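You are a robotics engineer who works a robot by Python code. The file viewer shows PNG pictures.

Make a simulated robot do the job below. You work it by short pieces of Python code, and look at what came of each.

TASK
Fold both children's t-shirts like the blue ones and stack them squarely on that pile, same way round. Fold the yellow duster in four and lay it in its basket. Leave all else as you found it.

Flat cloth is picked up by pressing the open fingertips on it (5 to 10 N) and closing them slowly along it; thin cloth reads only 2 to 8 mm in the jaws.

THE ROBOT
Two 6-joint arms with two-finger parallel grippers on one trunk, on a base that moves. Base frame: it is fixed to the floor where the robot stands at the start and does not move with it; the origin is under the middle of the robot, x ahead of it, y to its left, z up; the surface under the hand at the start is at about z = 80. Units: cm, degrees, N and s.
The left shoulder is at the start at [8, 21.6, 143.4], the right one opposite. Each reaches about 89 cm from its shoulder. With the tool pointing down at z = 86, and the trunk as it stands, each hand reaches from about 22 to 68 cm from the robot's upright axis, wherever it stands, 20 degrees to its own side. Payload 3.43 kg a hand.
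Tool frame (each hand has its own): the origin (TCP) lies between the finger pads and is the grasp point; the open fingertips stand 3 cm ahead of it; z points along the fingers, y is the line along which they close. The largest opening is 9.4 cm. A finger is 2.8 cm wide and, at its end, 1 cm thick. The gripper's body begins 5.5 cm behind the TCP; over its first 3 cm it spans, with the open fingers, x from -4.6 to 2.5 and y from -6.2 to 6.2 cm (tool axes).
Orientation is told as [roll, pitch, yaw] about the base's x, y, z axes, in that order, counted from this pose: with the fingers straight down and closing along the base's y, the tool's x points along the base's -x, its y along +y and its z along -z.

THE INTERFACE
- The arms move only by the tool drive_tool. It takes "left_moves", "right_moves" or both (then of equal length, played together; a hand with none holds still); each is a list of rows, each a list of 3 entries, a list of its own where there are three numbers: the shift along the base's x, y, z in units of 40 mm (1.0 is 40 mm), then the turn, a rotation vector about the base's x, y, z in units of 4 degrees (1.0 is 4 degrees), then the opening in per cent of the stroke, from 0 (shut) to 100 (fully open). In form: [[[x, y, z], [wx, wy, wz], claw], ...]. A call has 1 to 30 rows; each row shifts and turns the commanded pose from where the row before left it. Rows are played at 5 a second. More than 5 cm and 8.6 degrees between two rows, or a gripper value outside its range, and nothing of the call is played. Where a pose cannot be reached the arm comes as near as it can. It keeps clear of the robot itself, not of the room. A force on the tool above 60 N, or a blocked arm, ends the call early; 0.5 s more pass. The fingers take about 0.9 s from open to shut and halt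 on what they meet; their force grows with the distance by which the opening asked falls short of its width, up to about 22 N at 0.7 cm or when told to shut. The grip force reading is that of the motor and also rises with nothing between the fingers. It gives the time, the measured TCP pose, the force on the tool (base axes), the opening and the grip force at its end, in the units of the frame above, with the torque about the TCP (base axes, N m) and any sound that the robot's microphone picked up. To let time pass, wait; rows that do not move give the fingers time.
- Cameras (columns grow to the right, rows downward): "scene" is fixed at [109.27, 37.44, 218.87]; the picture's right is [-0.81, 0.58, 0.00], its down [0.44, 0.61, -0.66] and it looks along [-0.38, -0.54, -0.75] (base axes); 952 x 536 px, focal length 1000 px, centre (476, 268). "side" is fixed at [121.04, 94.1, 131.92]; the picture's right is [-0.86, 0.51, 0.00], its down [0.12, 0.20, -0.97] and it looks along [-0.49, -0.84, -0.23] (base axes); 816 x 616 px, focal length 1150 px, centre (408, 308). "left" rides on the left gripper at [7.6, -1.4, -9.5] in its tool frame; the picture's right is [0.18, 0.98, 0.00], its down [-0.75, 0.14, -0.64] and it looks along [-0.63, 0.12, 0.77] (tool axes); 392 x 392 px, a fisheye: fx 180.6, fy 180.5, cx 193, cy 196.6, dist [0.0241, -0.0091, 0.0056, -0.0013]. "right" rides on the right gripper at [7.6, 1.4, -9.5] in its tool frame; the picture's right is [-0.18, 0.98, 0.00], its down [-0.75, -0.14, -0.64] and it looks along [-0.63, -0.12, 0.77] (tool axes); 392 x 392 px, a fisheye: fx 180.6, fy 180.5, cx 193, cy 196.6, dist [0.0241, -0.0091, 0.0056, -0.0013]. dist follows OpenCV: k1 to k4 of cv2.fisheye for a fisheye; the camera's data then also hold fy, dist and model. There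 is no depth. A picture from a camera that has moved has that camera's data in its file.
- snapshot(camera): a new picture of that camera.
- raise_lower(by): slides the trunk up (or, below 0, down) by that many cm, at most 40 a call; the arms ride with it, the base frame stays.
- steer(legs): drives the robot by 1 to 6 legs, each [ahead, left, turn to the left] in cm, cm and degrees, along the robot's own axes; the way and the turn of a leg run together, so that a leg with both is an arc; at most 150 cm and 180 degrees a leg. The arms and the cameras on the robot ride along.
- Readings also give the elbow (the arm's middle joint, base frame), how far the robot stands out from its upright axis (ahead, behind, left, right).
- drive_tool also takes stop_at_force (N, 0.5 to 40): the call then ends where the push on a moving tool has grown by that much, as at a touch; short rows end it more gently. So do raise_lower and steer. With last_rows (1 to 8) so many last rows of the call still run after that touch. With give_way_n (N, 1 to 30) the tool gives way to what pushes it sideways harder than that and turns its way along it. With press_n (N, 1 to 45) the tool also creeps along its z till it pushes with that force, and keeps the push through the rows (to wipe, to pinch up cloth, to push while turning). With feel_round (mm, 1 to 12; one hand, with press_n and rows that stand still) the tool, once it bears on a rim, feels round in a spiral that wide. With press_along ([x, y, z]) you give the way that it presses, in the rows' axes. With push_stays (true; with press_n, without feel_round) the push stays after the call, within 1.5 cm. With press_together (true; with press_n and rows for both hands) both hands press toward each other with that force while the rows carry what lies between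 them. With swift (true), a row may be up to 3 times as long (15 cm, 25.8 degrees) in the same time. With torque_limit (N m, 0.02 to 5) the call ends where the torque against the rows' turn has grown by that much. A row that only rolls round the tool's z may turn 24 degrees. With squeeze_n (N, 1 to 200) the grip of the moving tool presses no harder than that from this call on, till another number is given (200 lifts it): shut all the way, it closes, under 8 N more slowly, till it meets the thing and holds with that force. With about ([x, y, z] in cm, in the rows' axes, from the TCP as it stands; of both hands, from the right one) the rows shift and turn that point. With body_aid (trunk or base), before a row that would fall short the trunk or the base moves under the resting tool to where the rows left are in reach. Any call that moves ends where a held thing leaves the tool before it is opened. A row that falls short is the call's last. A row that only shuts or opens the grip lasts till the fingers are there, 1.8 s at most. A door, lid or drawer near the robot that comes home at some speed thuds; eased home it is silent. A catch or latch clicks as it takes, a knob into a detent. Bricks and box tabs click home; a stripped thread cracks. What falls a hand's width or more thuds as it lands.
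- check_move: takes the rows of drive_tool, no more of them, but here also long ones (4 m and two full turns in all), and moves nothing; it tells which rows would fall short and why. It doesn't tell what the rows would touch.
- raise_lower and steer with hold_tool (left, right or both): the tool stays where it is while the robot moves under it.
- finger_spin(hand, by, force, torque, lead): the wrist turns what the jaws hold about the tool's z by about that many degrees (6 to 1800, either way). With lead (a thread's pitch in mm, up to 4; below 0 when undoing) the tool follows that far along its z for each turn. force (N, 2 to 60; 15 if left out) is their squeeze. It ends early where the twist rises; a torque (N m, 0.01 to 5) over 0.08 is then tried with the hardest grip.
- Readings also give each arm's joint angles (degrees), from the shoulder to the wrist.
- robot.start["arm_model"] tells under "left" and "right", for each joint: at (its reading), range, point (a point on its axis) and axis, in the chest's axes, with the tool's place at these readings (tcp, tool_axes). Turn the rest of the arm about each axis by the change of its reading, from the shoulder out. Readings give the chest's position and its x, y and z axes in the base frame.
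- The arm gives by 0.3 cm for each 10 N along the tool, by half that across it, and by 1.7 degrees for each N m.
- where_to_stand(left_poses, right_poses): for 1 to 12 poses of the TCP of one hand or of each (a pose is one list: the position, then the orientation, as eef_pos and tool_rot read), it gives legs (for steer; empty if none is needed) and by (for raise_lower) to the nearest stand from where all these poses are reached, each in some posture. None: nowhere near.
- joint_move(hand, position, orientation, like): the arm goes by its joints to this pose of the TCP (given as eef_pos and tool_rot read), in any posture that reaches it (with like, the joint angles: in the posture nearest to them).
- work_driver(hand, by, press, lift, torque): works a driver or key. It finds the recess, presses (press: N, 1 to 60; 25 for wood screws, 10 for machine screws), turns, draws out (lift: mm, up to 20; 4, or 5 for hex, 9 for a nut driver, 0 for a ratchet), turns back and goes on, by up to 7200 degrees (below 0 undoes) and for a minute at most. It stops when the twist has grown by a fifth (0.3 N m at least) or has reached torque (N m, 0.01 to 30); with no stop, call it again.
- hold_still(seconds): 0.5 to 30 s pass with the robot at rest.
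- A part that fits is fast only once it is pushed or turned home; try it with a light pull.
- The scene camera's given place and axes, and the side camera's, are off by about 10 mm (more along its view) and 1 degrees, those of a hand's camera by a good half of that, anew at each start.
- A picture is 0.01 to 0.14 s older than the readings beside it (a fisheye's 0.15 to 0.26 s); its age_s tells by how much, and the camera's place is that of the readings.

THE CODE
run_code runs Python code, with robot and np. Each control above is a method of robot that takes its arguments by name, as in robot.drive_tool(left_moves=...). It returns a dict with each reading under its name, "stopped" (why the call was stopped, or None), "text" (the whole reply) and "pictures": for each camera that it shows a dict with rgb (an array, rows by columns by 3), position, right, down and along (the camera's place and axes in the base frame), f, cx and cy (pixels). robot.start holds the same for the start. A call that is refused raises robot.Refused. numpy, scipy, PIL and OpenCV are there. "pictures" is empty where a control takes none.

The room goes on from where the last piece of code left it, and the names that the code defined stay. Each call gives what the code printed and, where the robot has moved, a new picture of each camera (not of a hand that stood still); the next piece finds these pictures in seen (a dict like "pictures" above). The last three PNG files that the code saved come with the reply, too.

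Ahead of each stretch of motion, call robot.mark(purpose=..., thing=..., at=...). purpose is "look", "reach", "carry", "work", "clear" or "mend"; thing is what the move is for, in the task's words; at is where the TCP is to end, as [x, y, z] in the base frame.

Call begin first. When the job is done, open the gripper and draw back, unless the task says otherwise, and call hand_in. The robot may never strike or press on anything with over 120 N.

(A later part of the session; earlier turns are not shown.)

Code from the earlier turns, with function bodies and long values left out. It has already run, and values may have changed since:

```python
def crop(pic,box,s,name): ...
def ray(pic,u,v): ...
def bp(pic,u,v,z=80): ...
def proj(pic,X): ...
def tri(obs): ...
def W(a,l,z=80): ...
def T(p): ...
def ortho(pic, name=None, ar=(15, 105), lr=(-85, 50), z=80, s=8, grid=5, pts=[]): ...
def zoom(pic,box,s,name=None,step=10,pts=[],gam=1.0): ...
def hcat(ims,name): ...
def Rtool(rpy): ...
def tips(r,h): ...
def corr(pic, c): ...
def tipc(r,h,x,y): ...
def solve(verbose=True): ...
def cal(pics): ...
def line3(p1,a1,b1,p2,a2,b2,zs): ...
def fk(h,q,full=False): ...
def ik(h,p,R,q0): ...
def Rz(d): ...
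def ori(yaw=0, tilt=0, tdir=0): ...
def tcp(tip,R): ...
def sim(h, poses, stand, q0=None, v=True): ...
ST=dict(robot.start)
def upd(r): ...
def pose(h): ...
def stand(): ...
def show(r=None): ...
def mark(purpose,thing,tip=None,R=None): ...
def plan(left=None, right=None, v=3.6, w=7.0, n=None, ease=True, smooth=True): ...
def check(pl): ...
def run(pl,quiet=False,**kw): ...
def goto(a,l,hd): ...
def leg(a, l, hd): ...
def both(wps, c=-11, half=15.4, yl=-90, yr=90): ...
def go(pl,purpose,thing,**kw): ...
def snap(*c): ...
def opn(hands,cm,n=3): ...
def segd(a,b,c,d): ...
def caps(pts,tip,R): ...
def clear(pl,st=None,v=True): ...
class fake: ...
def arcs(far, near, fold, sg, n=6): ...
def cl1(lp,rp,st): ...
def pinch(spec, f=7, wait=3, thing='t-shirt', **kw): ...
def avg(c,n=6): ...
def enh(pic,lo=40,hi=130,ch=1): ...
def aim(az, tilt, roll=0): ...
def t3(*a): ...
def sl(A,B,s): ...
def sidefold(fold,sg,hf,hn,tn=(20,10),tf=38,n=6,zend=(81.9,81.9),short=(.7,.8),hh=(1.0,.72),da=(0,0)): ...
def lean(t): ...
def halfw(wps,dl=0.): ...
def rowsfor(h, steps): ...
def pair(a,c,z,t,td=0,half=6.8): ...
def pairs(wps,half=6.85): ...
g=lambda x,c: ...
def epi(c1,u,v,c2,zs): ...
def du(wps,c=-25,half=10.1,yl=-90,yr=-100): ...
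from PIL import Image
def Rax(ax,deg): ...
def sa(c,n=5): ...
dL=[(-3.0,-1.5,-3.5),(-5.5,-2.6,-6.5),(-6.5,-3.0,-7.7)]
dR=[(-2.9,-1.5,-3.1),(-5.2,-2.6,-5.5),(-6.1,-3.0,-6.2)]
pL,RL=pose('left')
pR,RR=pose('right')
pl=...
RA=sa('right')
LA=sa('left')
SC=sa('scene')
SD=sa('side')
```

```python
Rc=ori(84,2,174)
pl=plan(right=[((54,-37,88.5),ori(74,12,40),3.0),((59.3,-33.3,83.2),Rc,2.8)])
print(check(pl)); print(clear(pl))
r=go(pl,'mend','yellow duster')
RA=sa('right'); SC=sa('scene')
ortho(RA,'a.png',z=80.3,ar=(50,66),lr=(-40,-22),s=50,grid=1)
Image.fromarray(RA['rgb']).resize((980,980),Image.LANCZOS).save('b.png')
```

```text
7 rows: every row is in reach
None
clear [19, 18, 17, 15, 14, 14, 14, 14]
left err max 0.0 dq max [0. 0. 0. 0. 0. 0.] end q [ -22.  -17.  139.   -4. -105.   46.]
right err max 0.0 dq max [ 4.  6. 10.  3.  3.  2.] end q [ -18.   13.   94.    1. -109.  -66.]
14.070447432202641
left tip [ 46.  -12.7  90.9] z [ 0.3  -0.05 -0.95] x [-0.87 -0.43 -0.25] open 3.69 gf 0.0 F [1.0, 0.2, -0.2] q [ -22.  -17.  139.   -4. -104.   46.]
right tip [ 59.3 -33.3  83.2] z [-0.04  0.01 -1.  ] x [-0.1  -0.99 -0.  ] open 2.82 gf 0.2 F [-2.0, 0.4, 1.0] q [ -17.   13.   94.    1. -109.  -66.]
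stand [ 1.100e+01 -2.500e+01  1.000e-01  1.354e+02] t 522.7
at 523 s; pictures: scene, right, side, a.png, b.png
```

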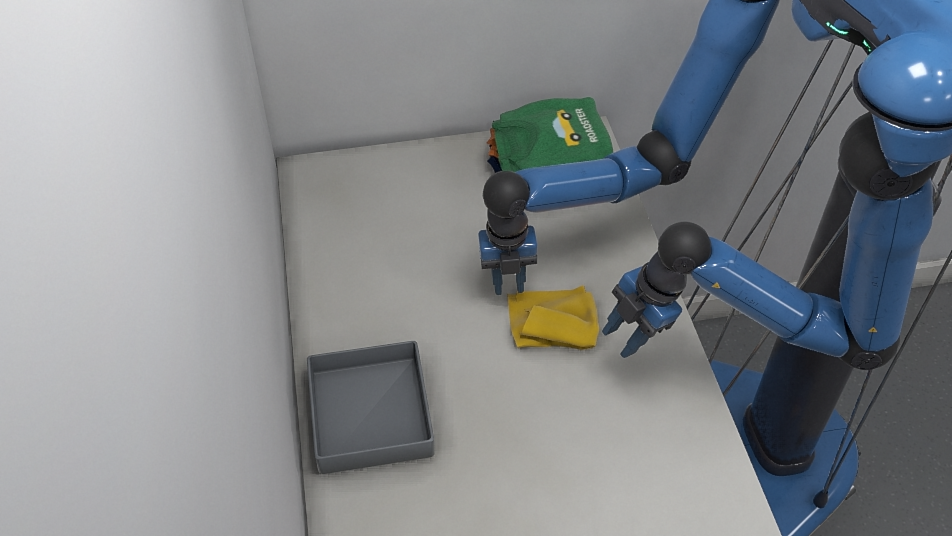

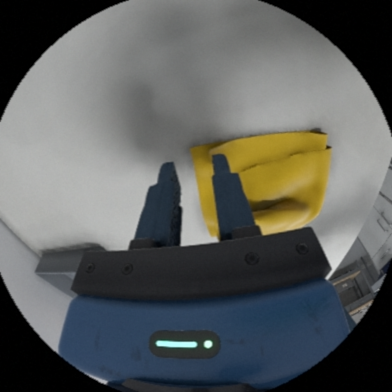

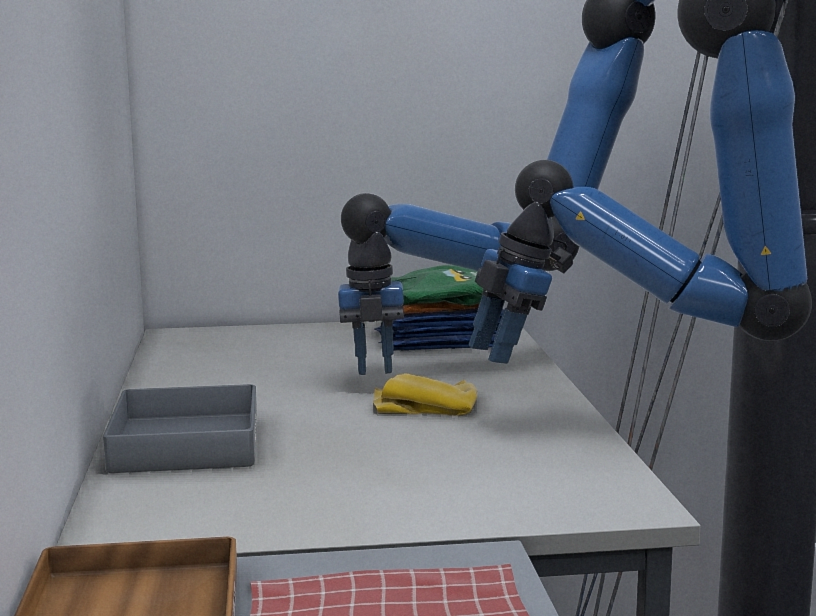

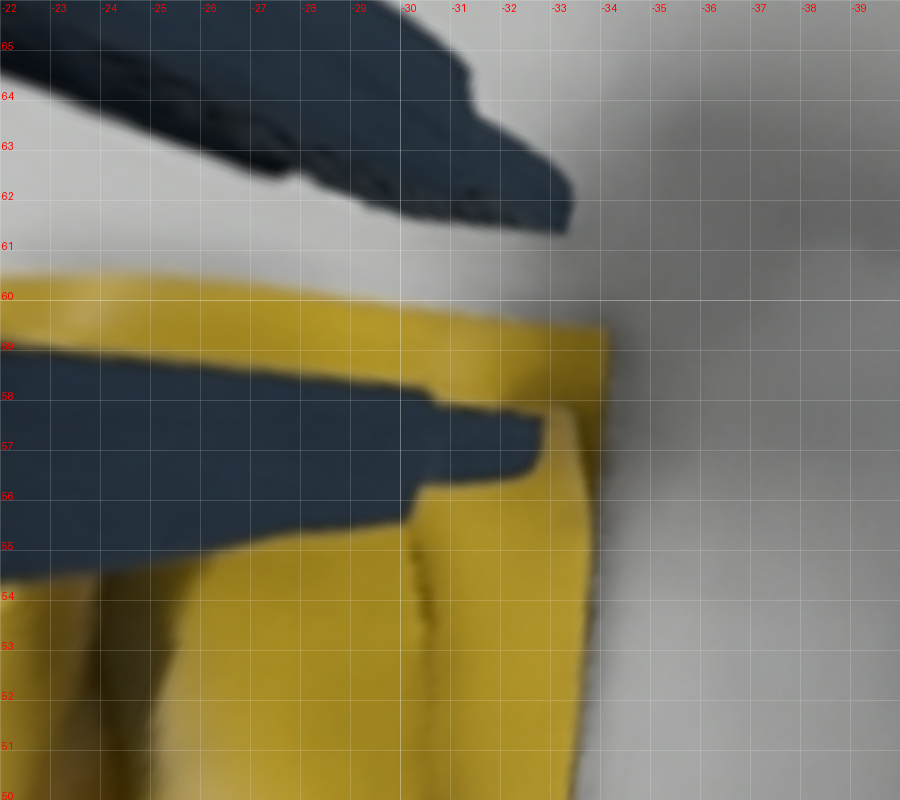

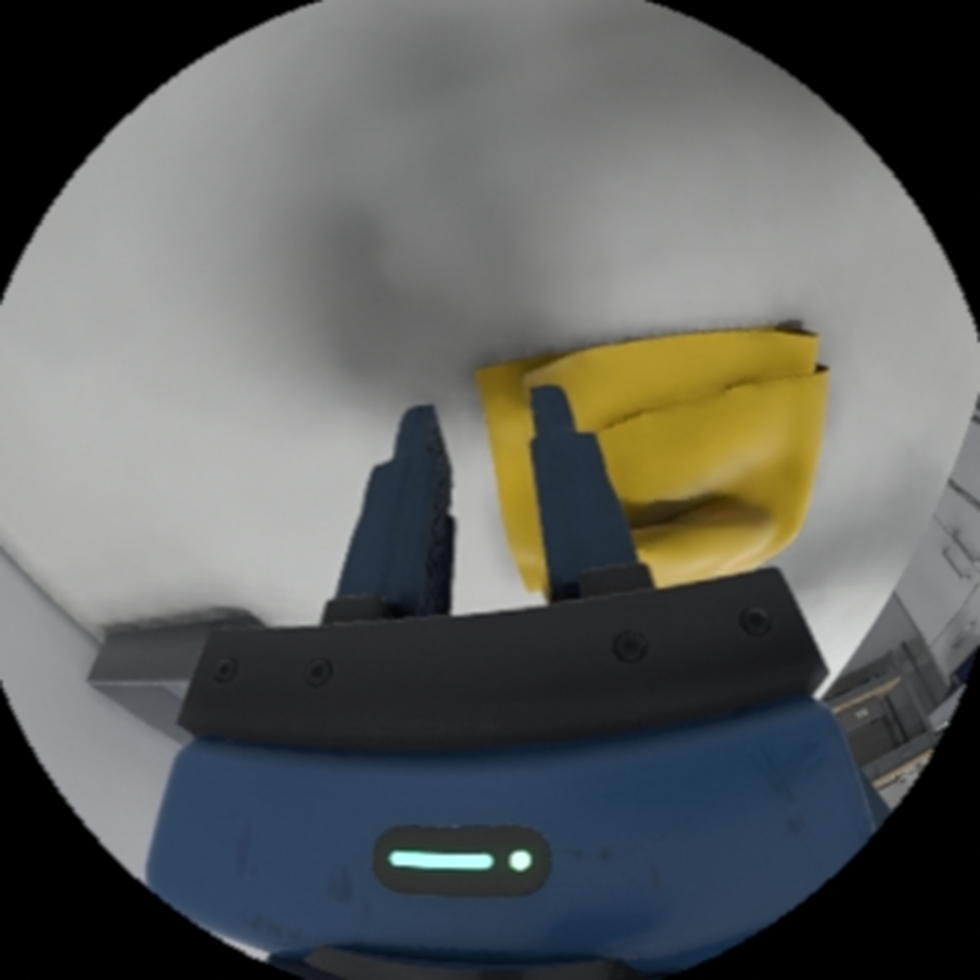

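```python
zoom(SC,(500,280,550,325),18,'a.png',step=5,gam=0.9)
zoom(RA,(180,125,250,185),13,'b.png',step=5,gam=0.7)
print(np.round(proj(SC,W(57.8,-34,81)),1), np.round(proj(SC,W(59.5,-33.7,81)),1))
for z in (80.3,80.8,81.3,81.8):
    print(z, np.round(T(bp(RA,523/2.5,375/2.5,z)),2), np.round(T(bp(SC,*proj(SC,W(57.8,-34,81)),z)),2), '| T1c', np.round(T(bp(RA,475/2.5,369/2.5,z)),2), np.round(T(bp(SC,*proj(SC,W(59.5,-33.7,81)),z)),2))
```

```text
[516.  291.1] [507.1 293.8]
80.3 [ 57.75 -33.42  80.3 ] [ 57.65 -34.57  80.3 ] | T1c [ 59.36 -34.17  80.3 ] [ 59.36 -34.27  80.3 ]
80.8 [ 57.76 -33.66  80.8 ] [ 57.75 -34.17  80.8 ] | T1c [ 59.31 -34.39  80.8 ] [ 59.45 -33.87  80.8 ]
81.3 [ 57.76 -33.9   81.3 ] [ 57.85 -33.76  81.3 ] | T1c [ 59.26 -34.6   81.3 ] [ 59.55 -33.46  81.3 ]
81.8 [ 57.76 -34.15  81.8 ] [ 57.95 -33.36  81.8 ] | T1c [ 59.21 -34.82  81.8 ] [ 59.64 -33.06  81.8 ]
at 523 s; pictures: a.png, b.png
```

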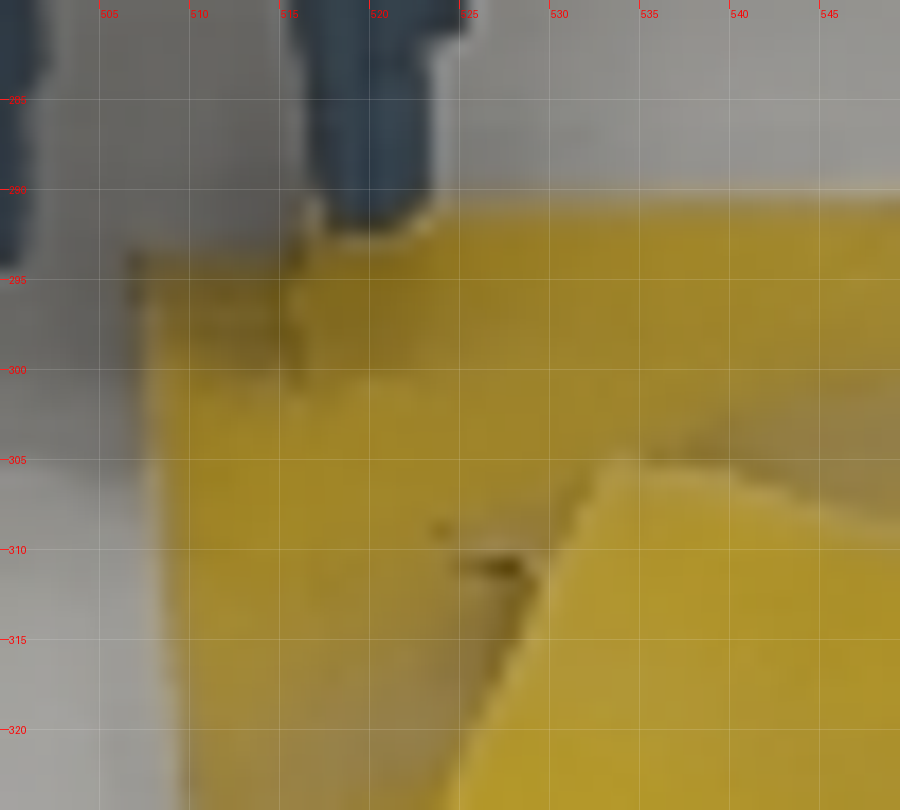

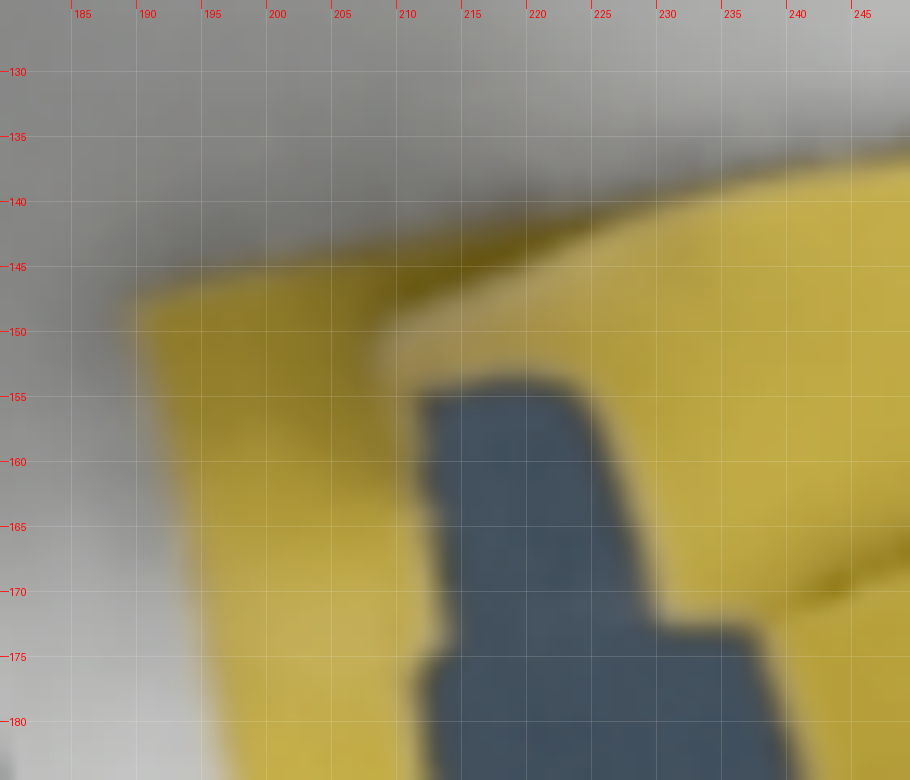

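```python
print([j['range'] for j in robot.start['arm_model']['right']['joints']] if 'joints' in robot.start['arm_model']['right'] else robot.start['arm_model']['right'].keys())
for yr,ym in ((170,130),(-6,40)):
    pl=plan(right=[((61,-39,87),ori(ym,4,0),3.0),((63,-46,88.5),ori(yr,6,0),3.0),((63,-47,88),ori(yr,6,0),3.0)],
            left=[((49,-16,90.5),ori(45,14,-10),3.2),((55,-27,87.5),ori(75,6,-6),2.8),((57.3,-33.2,83.0),ori(84,0,0),2.6)])
    print(yr,check(pl)); print(clear(pl))
```

```text
dict_keys(['at', 'range', 'point', 'axis', 'slides', 'tcp', 'tool_axes'])
17 rows: every row is in reach
170 None
clear [15, 15, 15, 15, 15, 16, 16, 15, 15, 14, 13, 11, 10, 9, 6, 3, 1, 0]
left err max 0.0 dq max [2. 4. 9. 1. 3. 7.] end q [ -38.   22.   81.    0. -103.  122.]
right err max 0.0 dq max [2. 0. 2. 1. 1. 8.] end q [   1.   12.  104.    0. -110. -171.]
0.26733808616658195
17 rows: every row is in reach
-6 None
clear [15, 15, 14, 14, 14, 14, 14, 13, 13, 13, 12, 11, 10, 9, 6, 4, 3, 2]
left err max 0.0 dq max [2. 4. 9. 1. 3. 6.] end q [ -38.   22.   81.    0. -103.  122.]
right err max 0.0 dq max [2. 0. 2. 1. 0. 6.] end q [   1.   12.  104.    0. -110.    5.]
1.8177113261457363
at 523 s; pictures: scene, side
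```

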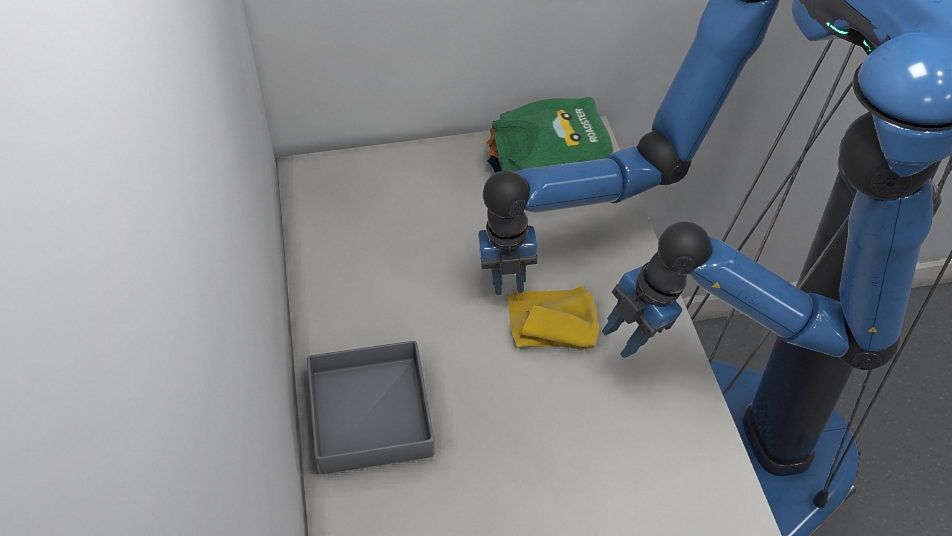

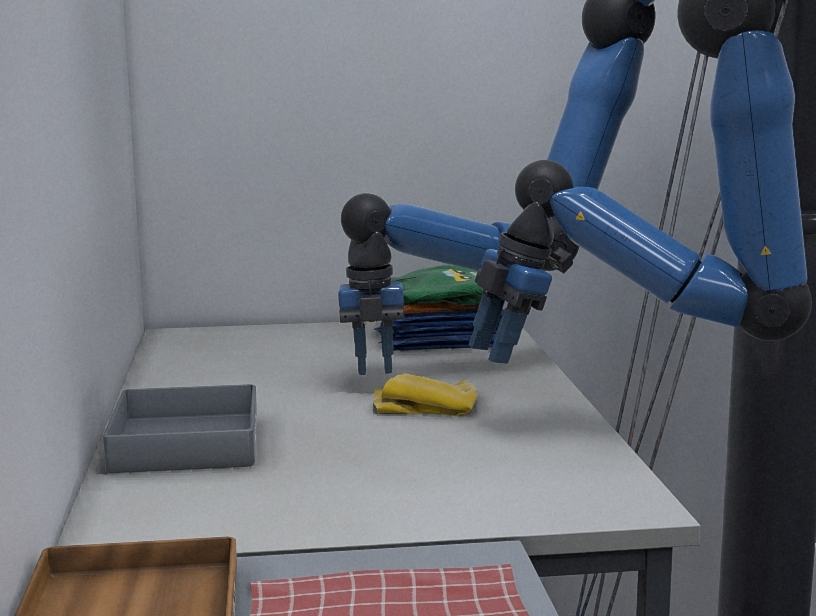

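```python
pl=plan(right=[((61.5,-40,86.5),ori(118,4,0),3.2),((65,-50,88),ori(152,6,0),3.6),((66,-52.5,88),ori(160,6,0),3.6)],
        left=[((49,-16,90.5),ori(45,14,-10),3.2),((55,-27,87.5),ori(75,6,-6),2.8),((57.3,-33.2,83.2),ori(84,0,0),2.6)])
print(check(pl)); c=clear(pl); print(c)
assert c>3.5
r=go(pl,'mend','yellow duster')
LA=sa('left'); RA=sa('right')
ortho(LA,'a.png',z=80.8,ar=(50,66),lr=(-40,-22),s=50,grid=1)
Image.fromarray(LA['rgb']).resize((980,980),Image.LANCZOS).save('b.png')
```

```text
14 rows: every row is in reach
None
clear [15, 15, 15, 16, 16, 16, 16, 14, 13, 12, 11, 10, 9, 7, 6]
left err max 0.0 dq max [2. 4. 9. 1. 3. 8.] end q [ -38.   22.   81.    0. -103.  122.]
right err max 0.0 dq max [ 3.  1.  2.  1.  1. 10.] end q [   8.   17.   96.    1. -108. -167.]
5.964749039380179
left tip [ 57.3 -33.2  83.2] z [ 0.  0. -1.] x [-0.11 -0.99 -0.  ] open 2.79 gf 0.1 F [0.8, -0.5, 0.3] q [ -38.   22.   82.   -0. -103.  122.]
right tip [ 66.  -52.5  87.9] z [ 0.1  -0.   -0.99] x [ 0.93 -0.35  0.1 ] open 3.53 gf 0.1 F [-0.5, 1.2, 1.2] q [   8.   17.   96.    1. -108. -167.]
stand [ 1.100e+01 -2.500e+01  1.000e-01  1.354e+02] t 526.1
at 526 s; pictures: scene, right, left, side, a.png, b.png
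```

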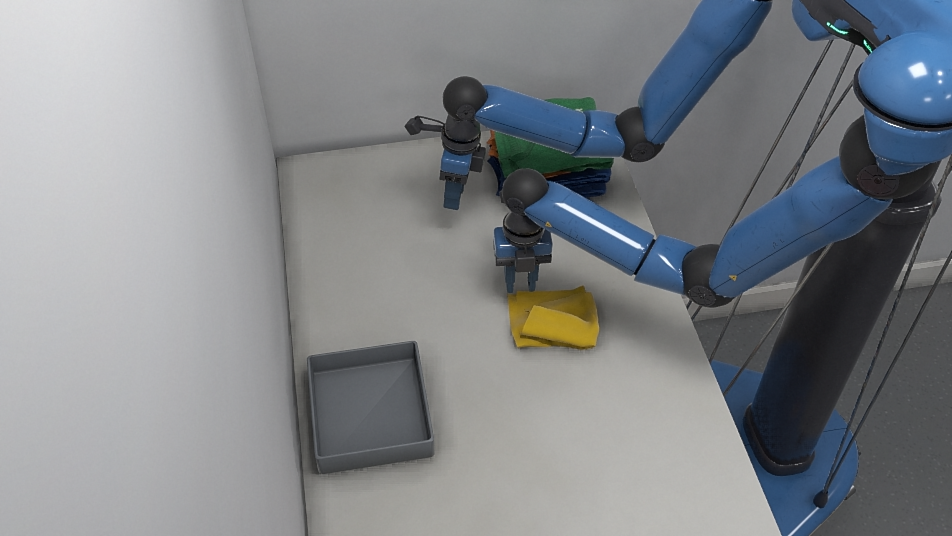

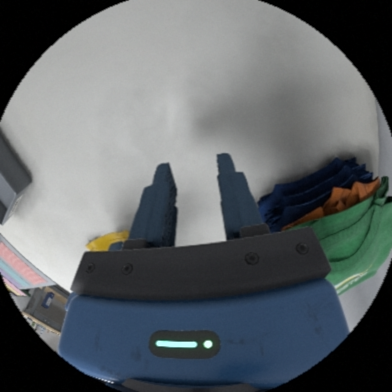

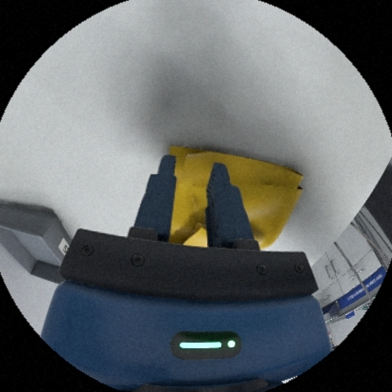

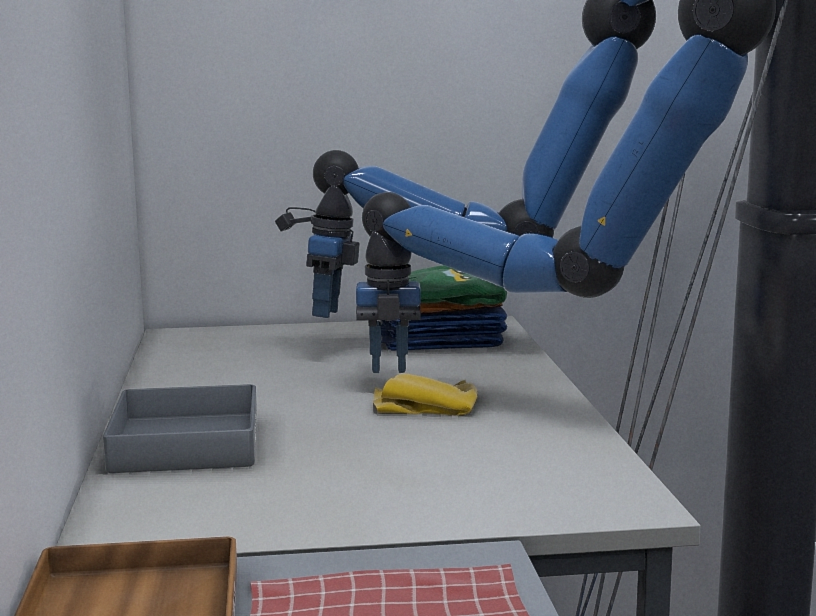

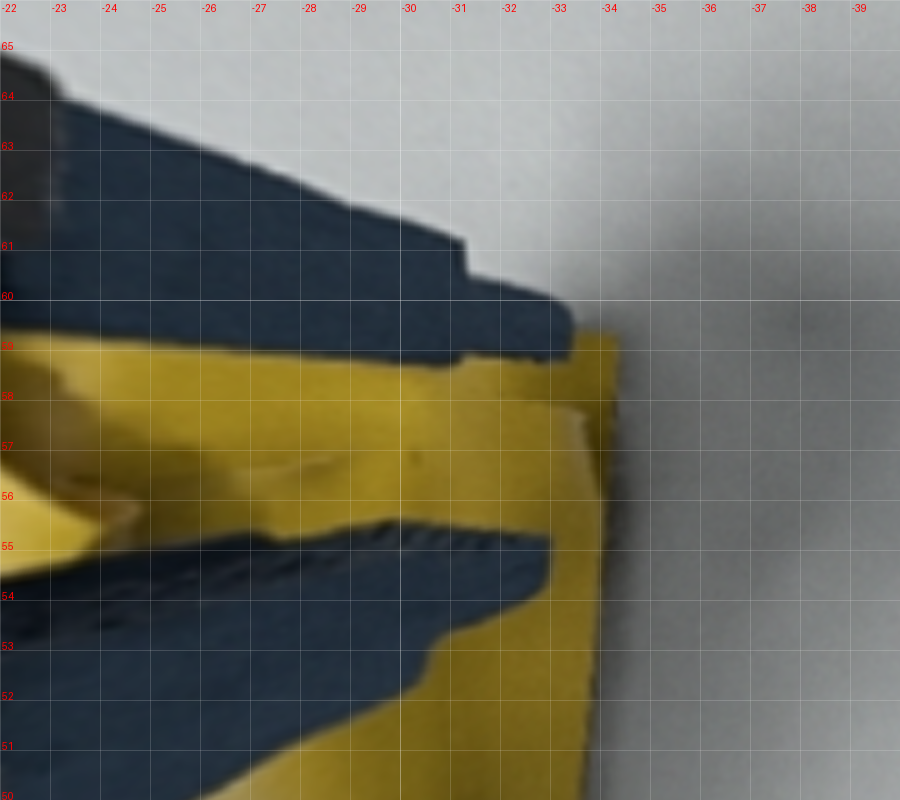

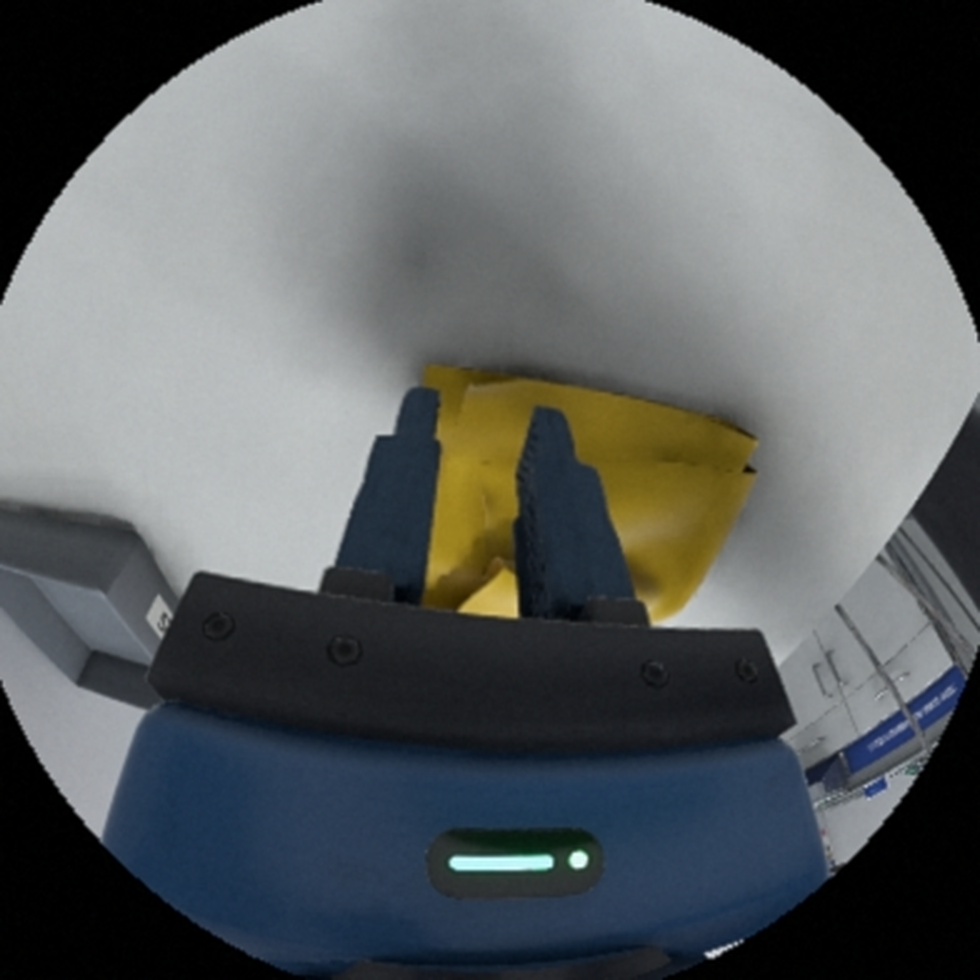

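```python
R=ori(84,0,0)
pl=plan(left=[((57.4,-33.55,81.4),R,2.6),((57.4,-33.6,80.55),R,2.6)],v=1.0)
r=go(pl,'mend','yellow duster',quiet=True)
print(pose('left')[0], ST['left_force'])
pl=plan(left=[((56.95,-33.55,80.55),R,1.3),((56.5,-33.5,80.55),R,0)],n=5,ease=False)
r=go(pl,'mend','yellow duster',quiet=True)
opn(['left'],0,n=2)
print(pose('left')[0], ST['left_opening'], ST['left_grasp_force'])
LA=sa('left')
zoom(LA,(130,110,270,230),7,'b.png',step=10,gam=0.7)
```

```text
[ 57.474999   -33.62747382  80.47002285] [0.0, -0.2, 0.7]
[ 56.48179019 -33.50380918  80.67004569] 0.09 21.8
at 530 s; pictures: scene, left, side, b.png
```

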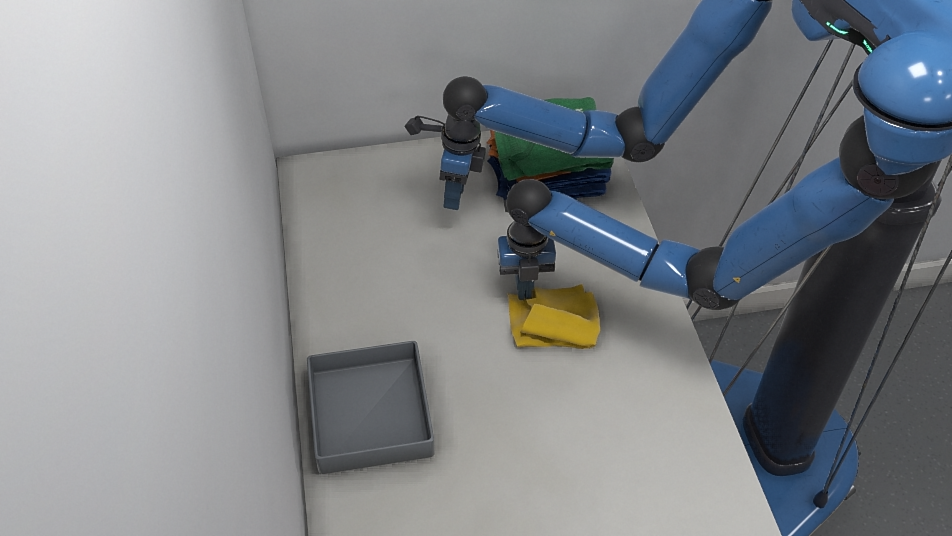

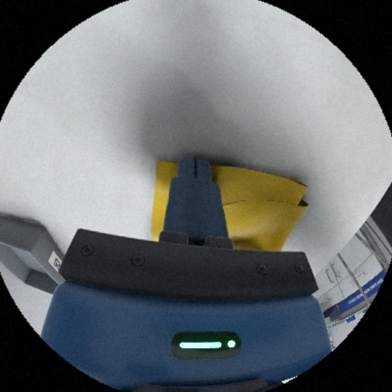

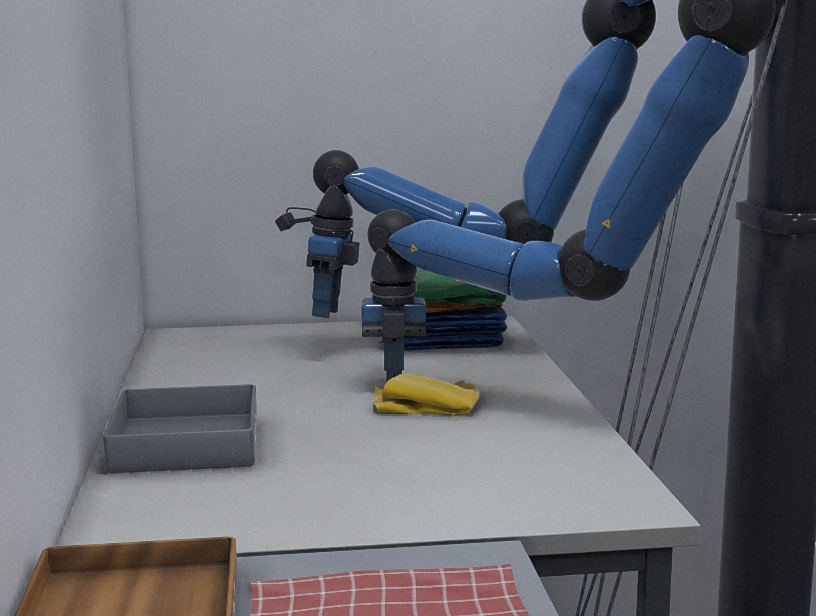

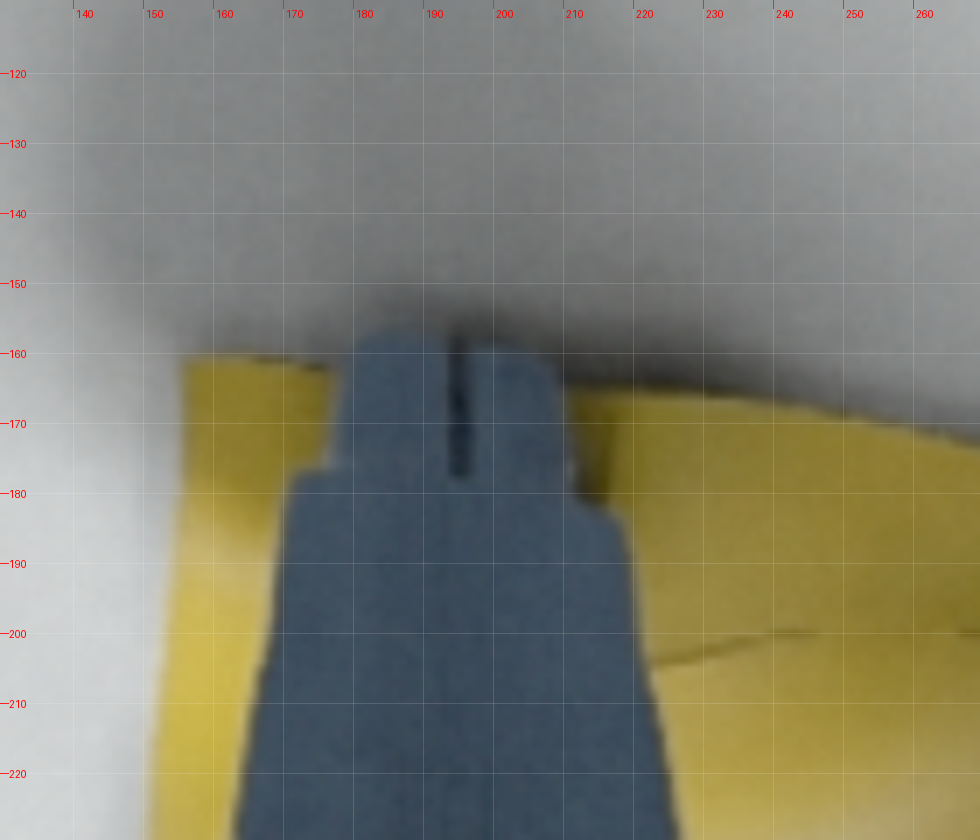

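```python
pl=plan(left=[((56.3,-33.4,82.8),ori(84,0,0),0)],n=3)
r=go(pl,'mend','yellow duster')
LA=sa('left'); SC=sa('scene')
zoom(LA,(130,110,270,230),7,'b.png',step=10,gam=0.7)
zoom(SC,(500,270,610,360),9,'a.png',step=5,gam=0.9)
```

```text
left tip [ 56.3 -33.4  82.8] z [-0.  0. -1.] x [-0.11 -0.99 -0.  ] open 0.09 gf 21.4 F [0.2, 0.0, -0.7] q [ -39.   21.   82.    0. -103.  123.]
right tip [ 66.  -52.5  87.9] z [ 0.1  -0.   -0.99] x [ 0.93 -0.35  0.1 ] open 3.53 gf 0.2 F [-0.6, 1.2, 1.2] q [   8.   17.   96.    1. -108. -167.]
stand [ 1.100e+01 -2.500e+01  1.000e-01  1.354e+02] t 530.6
at 531 s; pictures: scene, left, side, b.png, a.png
```

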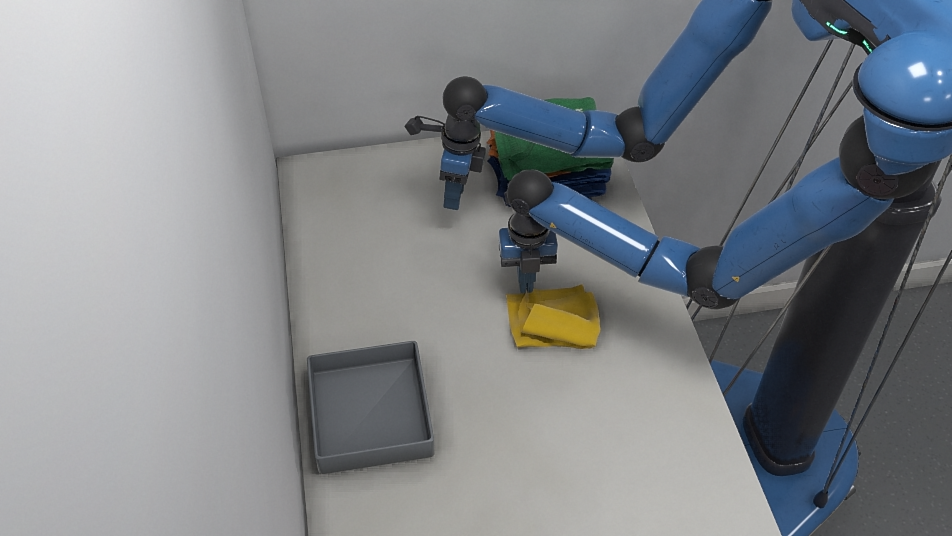

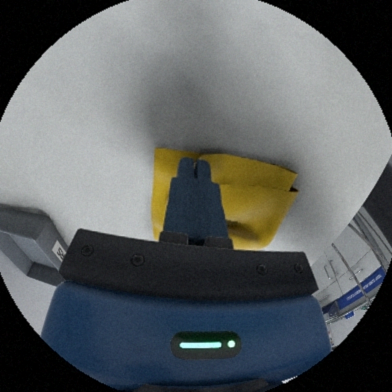

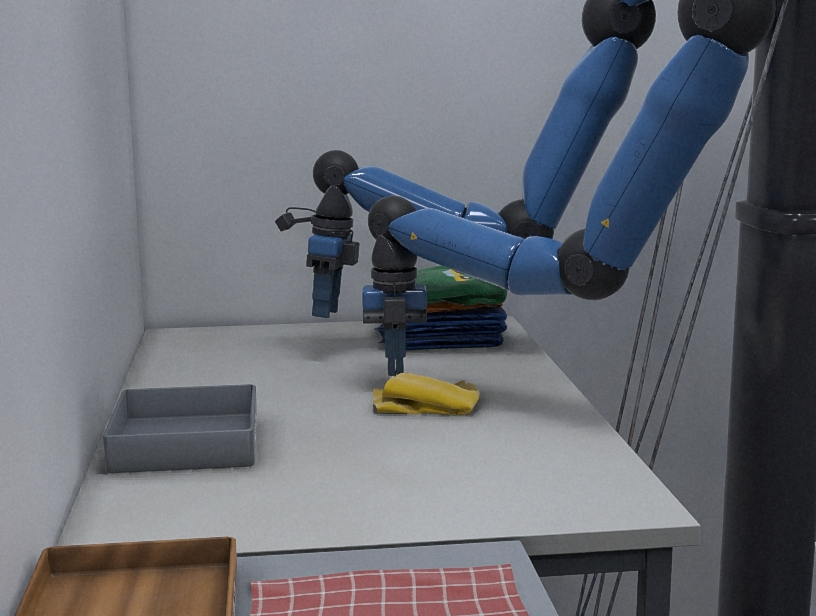

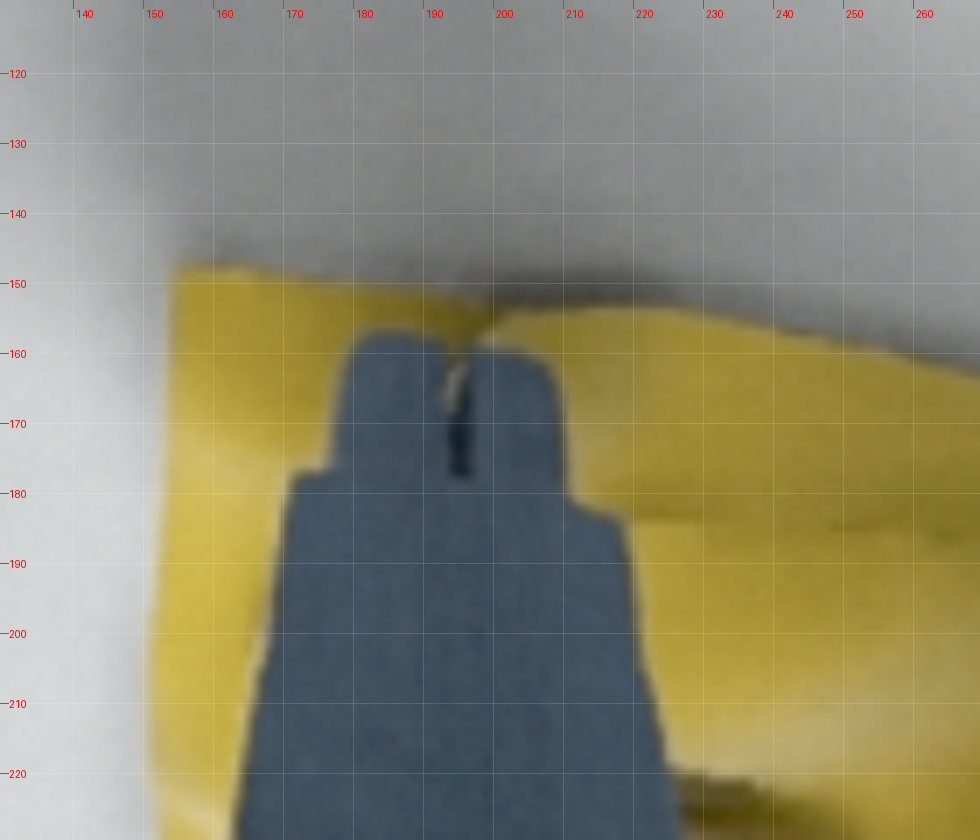

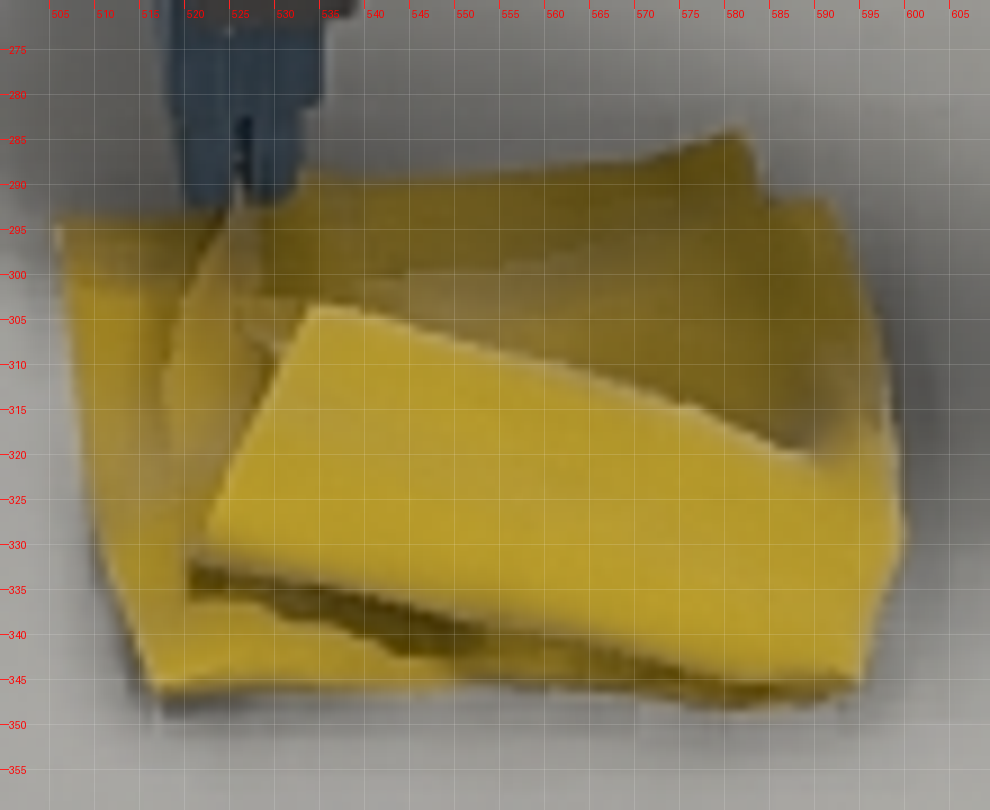

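```python
pl=plan(left=[((54,-31.5,86.5),ori(84,10,-96),0),((48.5,-27.5,89.3),ori(84,26,-96),0),((44.5,-25,88.5),ori(84,36,-96),0),((44.5,-24.8,88.4),ori(84,37,-96),0)],
        right=[((65.7,-52,88),ori(161,6,0),3.5),((64,-48,87.5),ori(164,5,20),3.4),((60.5,-40,86),ori(170,3,60),3.2),((58.2,-34.2,83.0),ori(174,2,84),3.2)],v=2.8)
print(check(pl)); c=clear(pl); print(c)
assert c>3
r=go(pl,'mend','yellow duster')
LA=sa('left'); RA=sa('right'); SC=sa('scene')
ortho(RA,'a.png',z=80.2,ar=(50,66),lr=(-40,-22),s=50,grid=1)
Image.fromarray(RA['rgb']).resize((980,980),Image.LANCZOS).save('b.png')
Image.fromarray(LA['rgb']).resize((980,980),Image.LANCZOS).save('c.png')
```

```text
12 rows: every row is in reach
None
clear [7, 7, 9, 10, 11, 12, 13, 13, 13, 12, 11, 9, 8]
left err max 0.0 dq max [4. 5. 8. 6. 2. 2.] end q [ -15.  -10.  122.   37. -102.  110.]
right err max 0.0 dq max [3. 1. 1. 0. 2. 2.] end q [ -16.    9.   99.    2. -107. -157.]
6.648851331541787
left tip [ 44.5 -24.8  88.4] z [-0.06 -0.6  -0.8 ] x [-0.08 -0.79  0.61] open 0.09 gf 21.3 F [1.3, -1.6, 0.9] q [ -15.  -10.  121.   38. -101.  110.]
right tip [ 58.1 -34.2  83. ] z [ 0.01  0.04 -1.  ] x [ 1.   -0.1   0.01] open 3.22 gf 0.2 F [-0.6, 0.3, 1.9] q [ -16.    9.   99.    2. -107. -158.]
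stand [ 1.100e+01 -2.500e+01  1.000e-01  1.354e+02] t 533.3
at 533 s; pictures: scene, right, left, side, a.png, b.png, c.png
```

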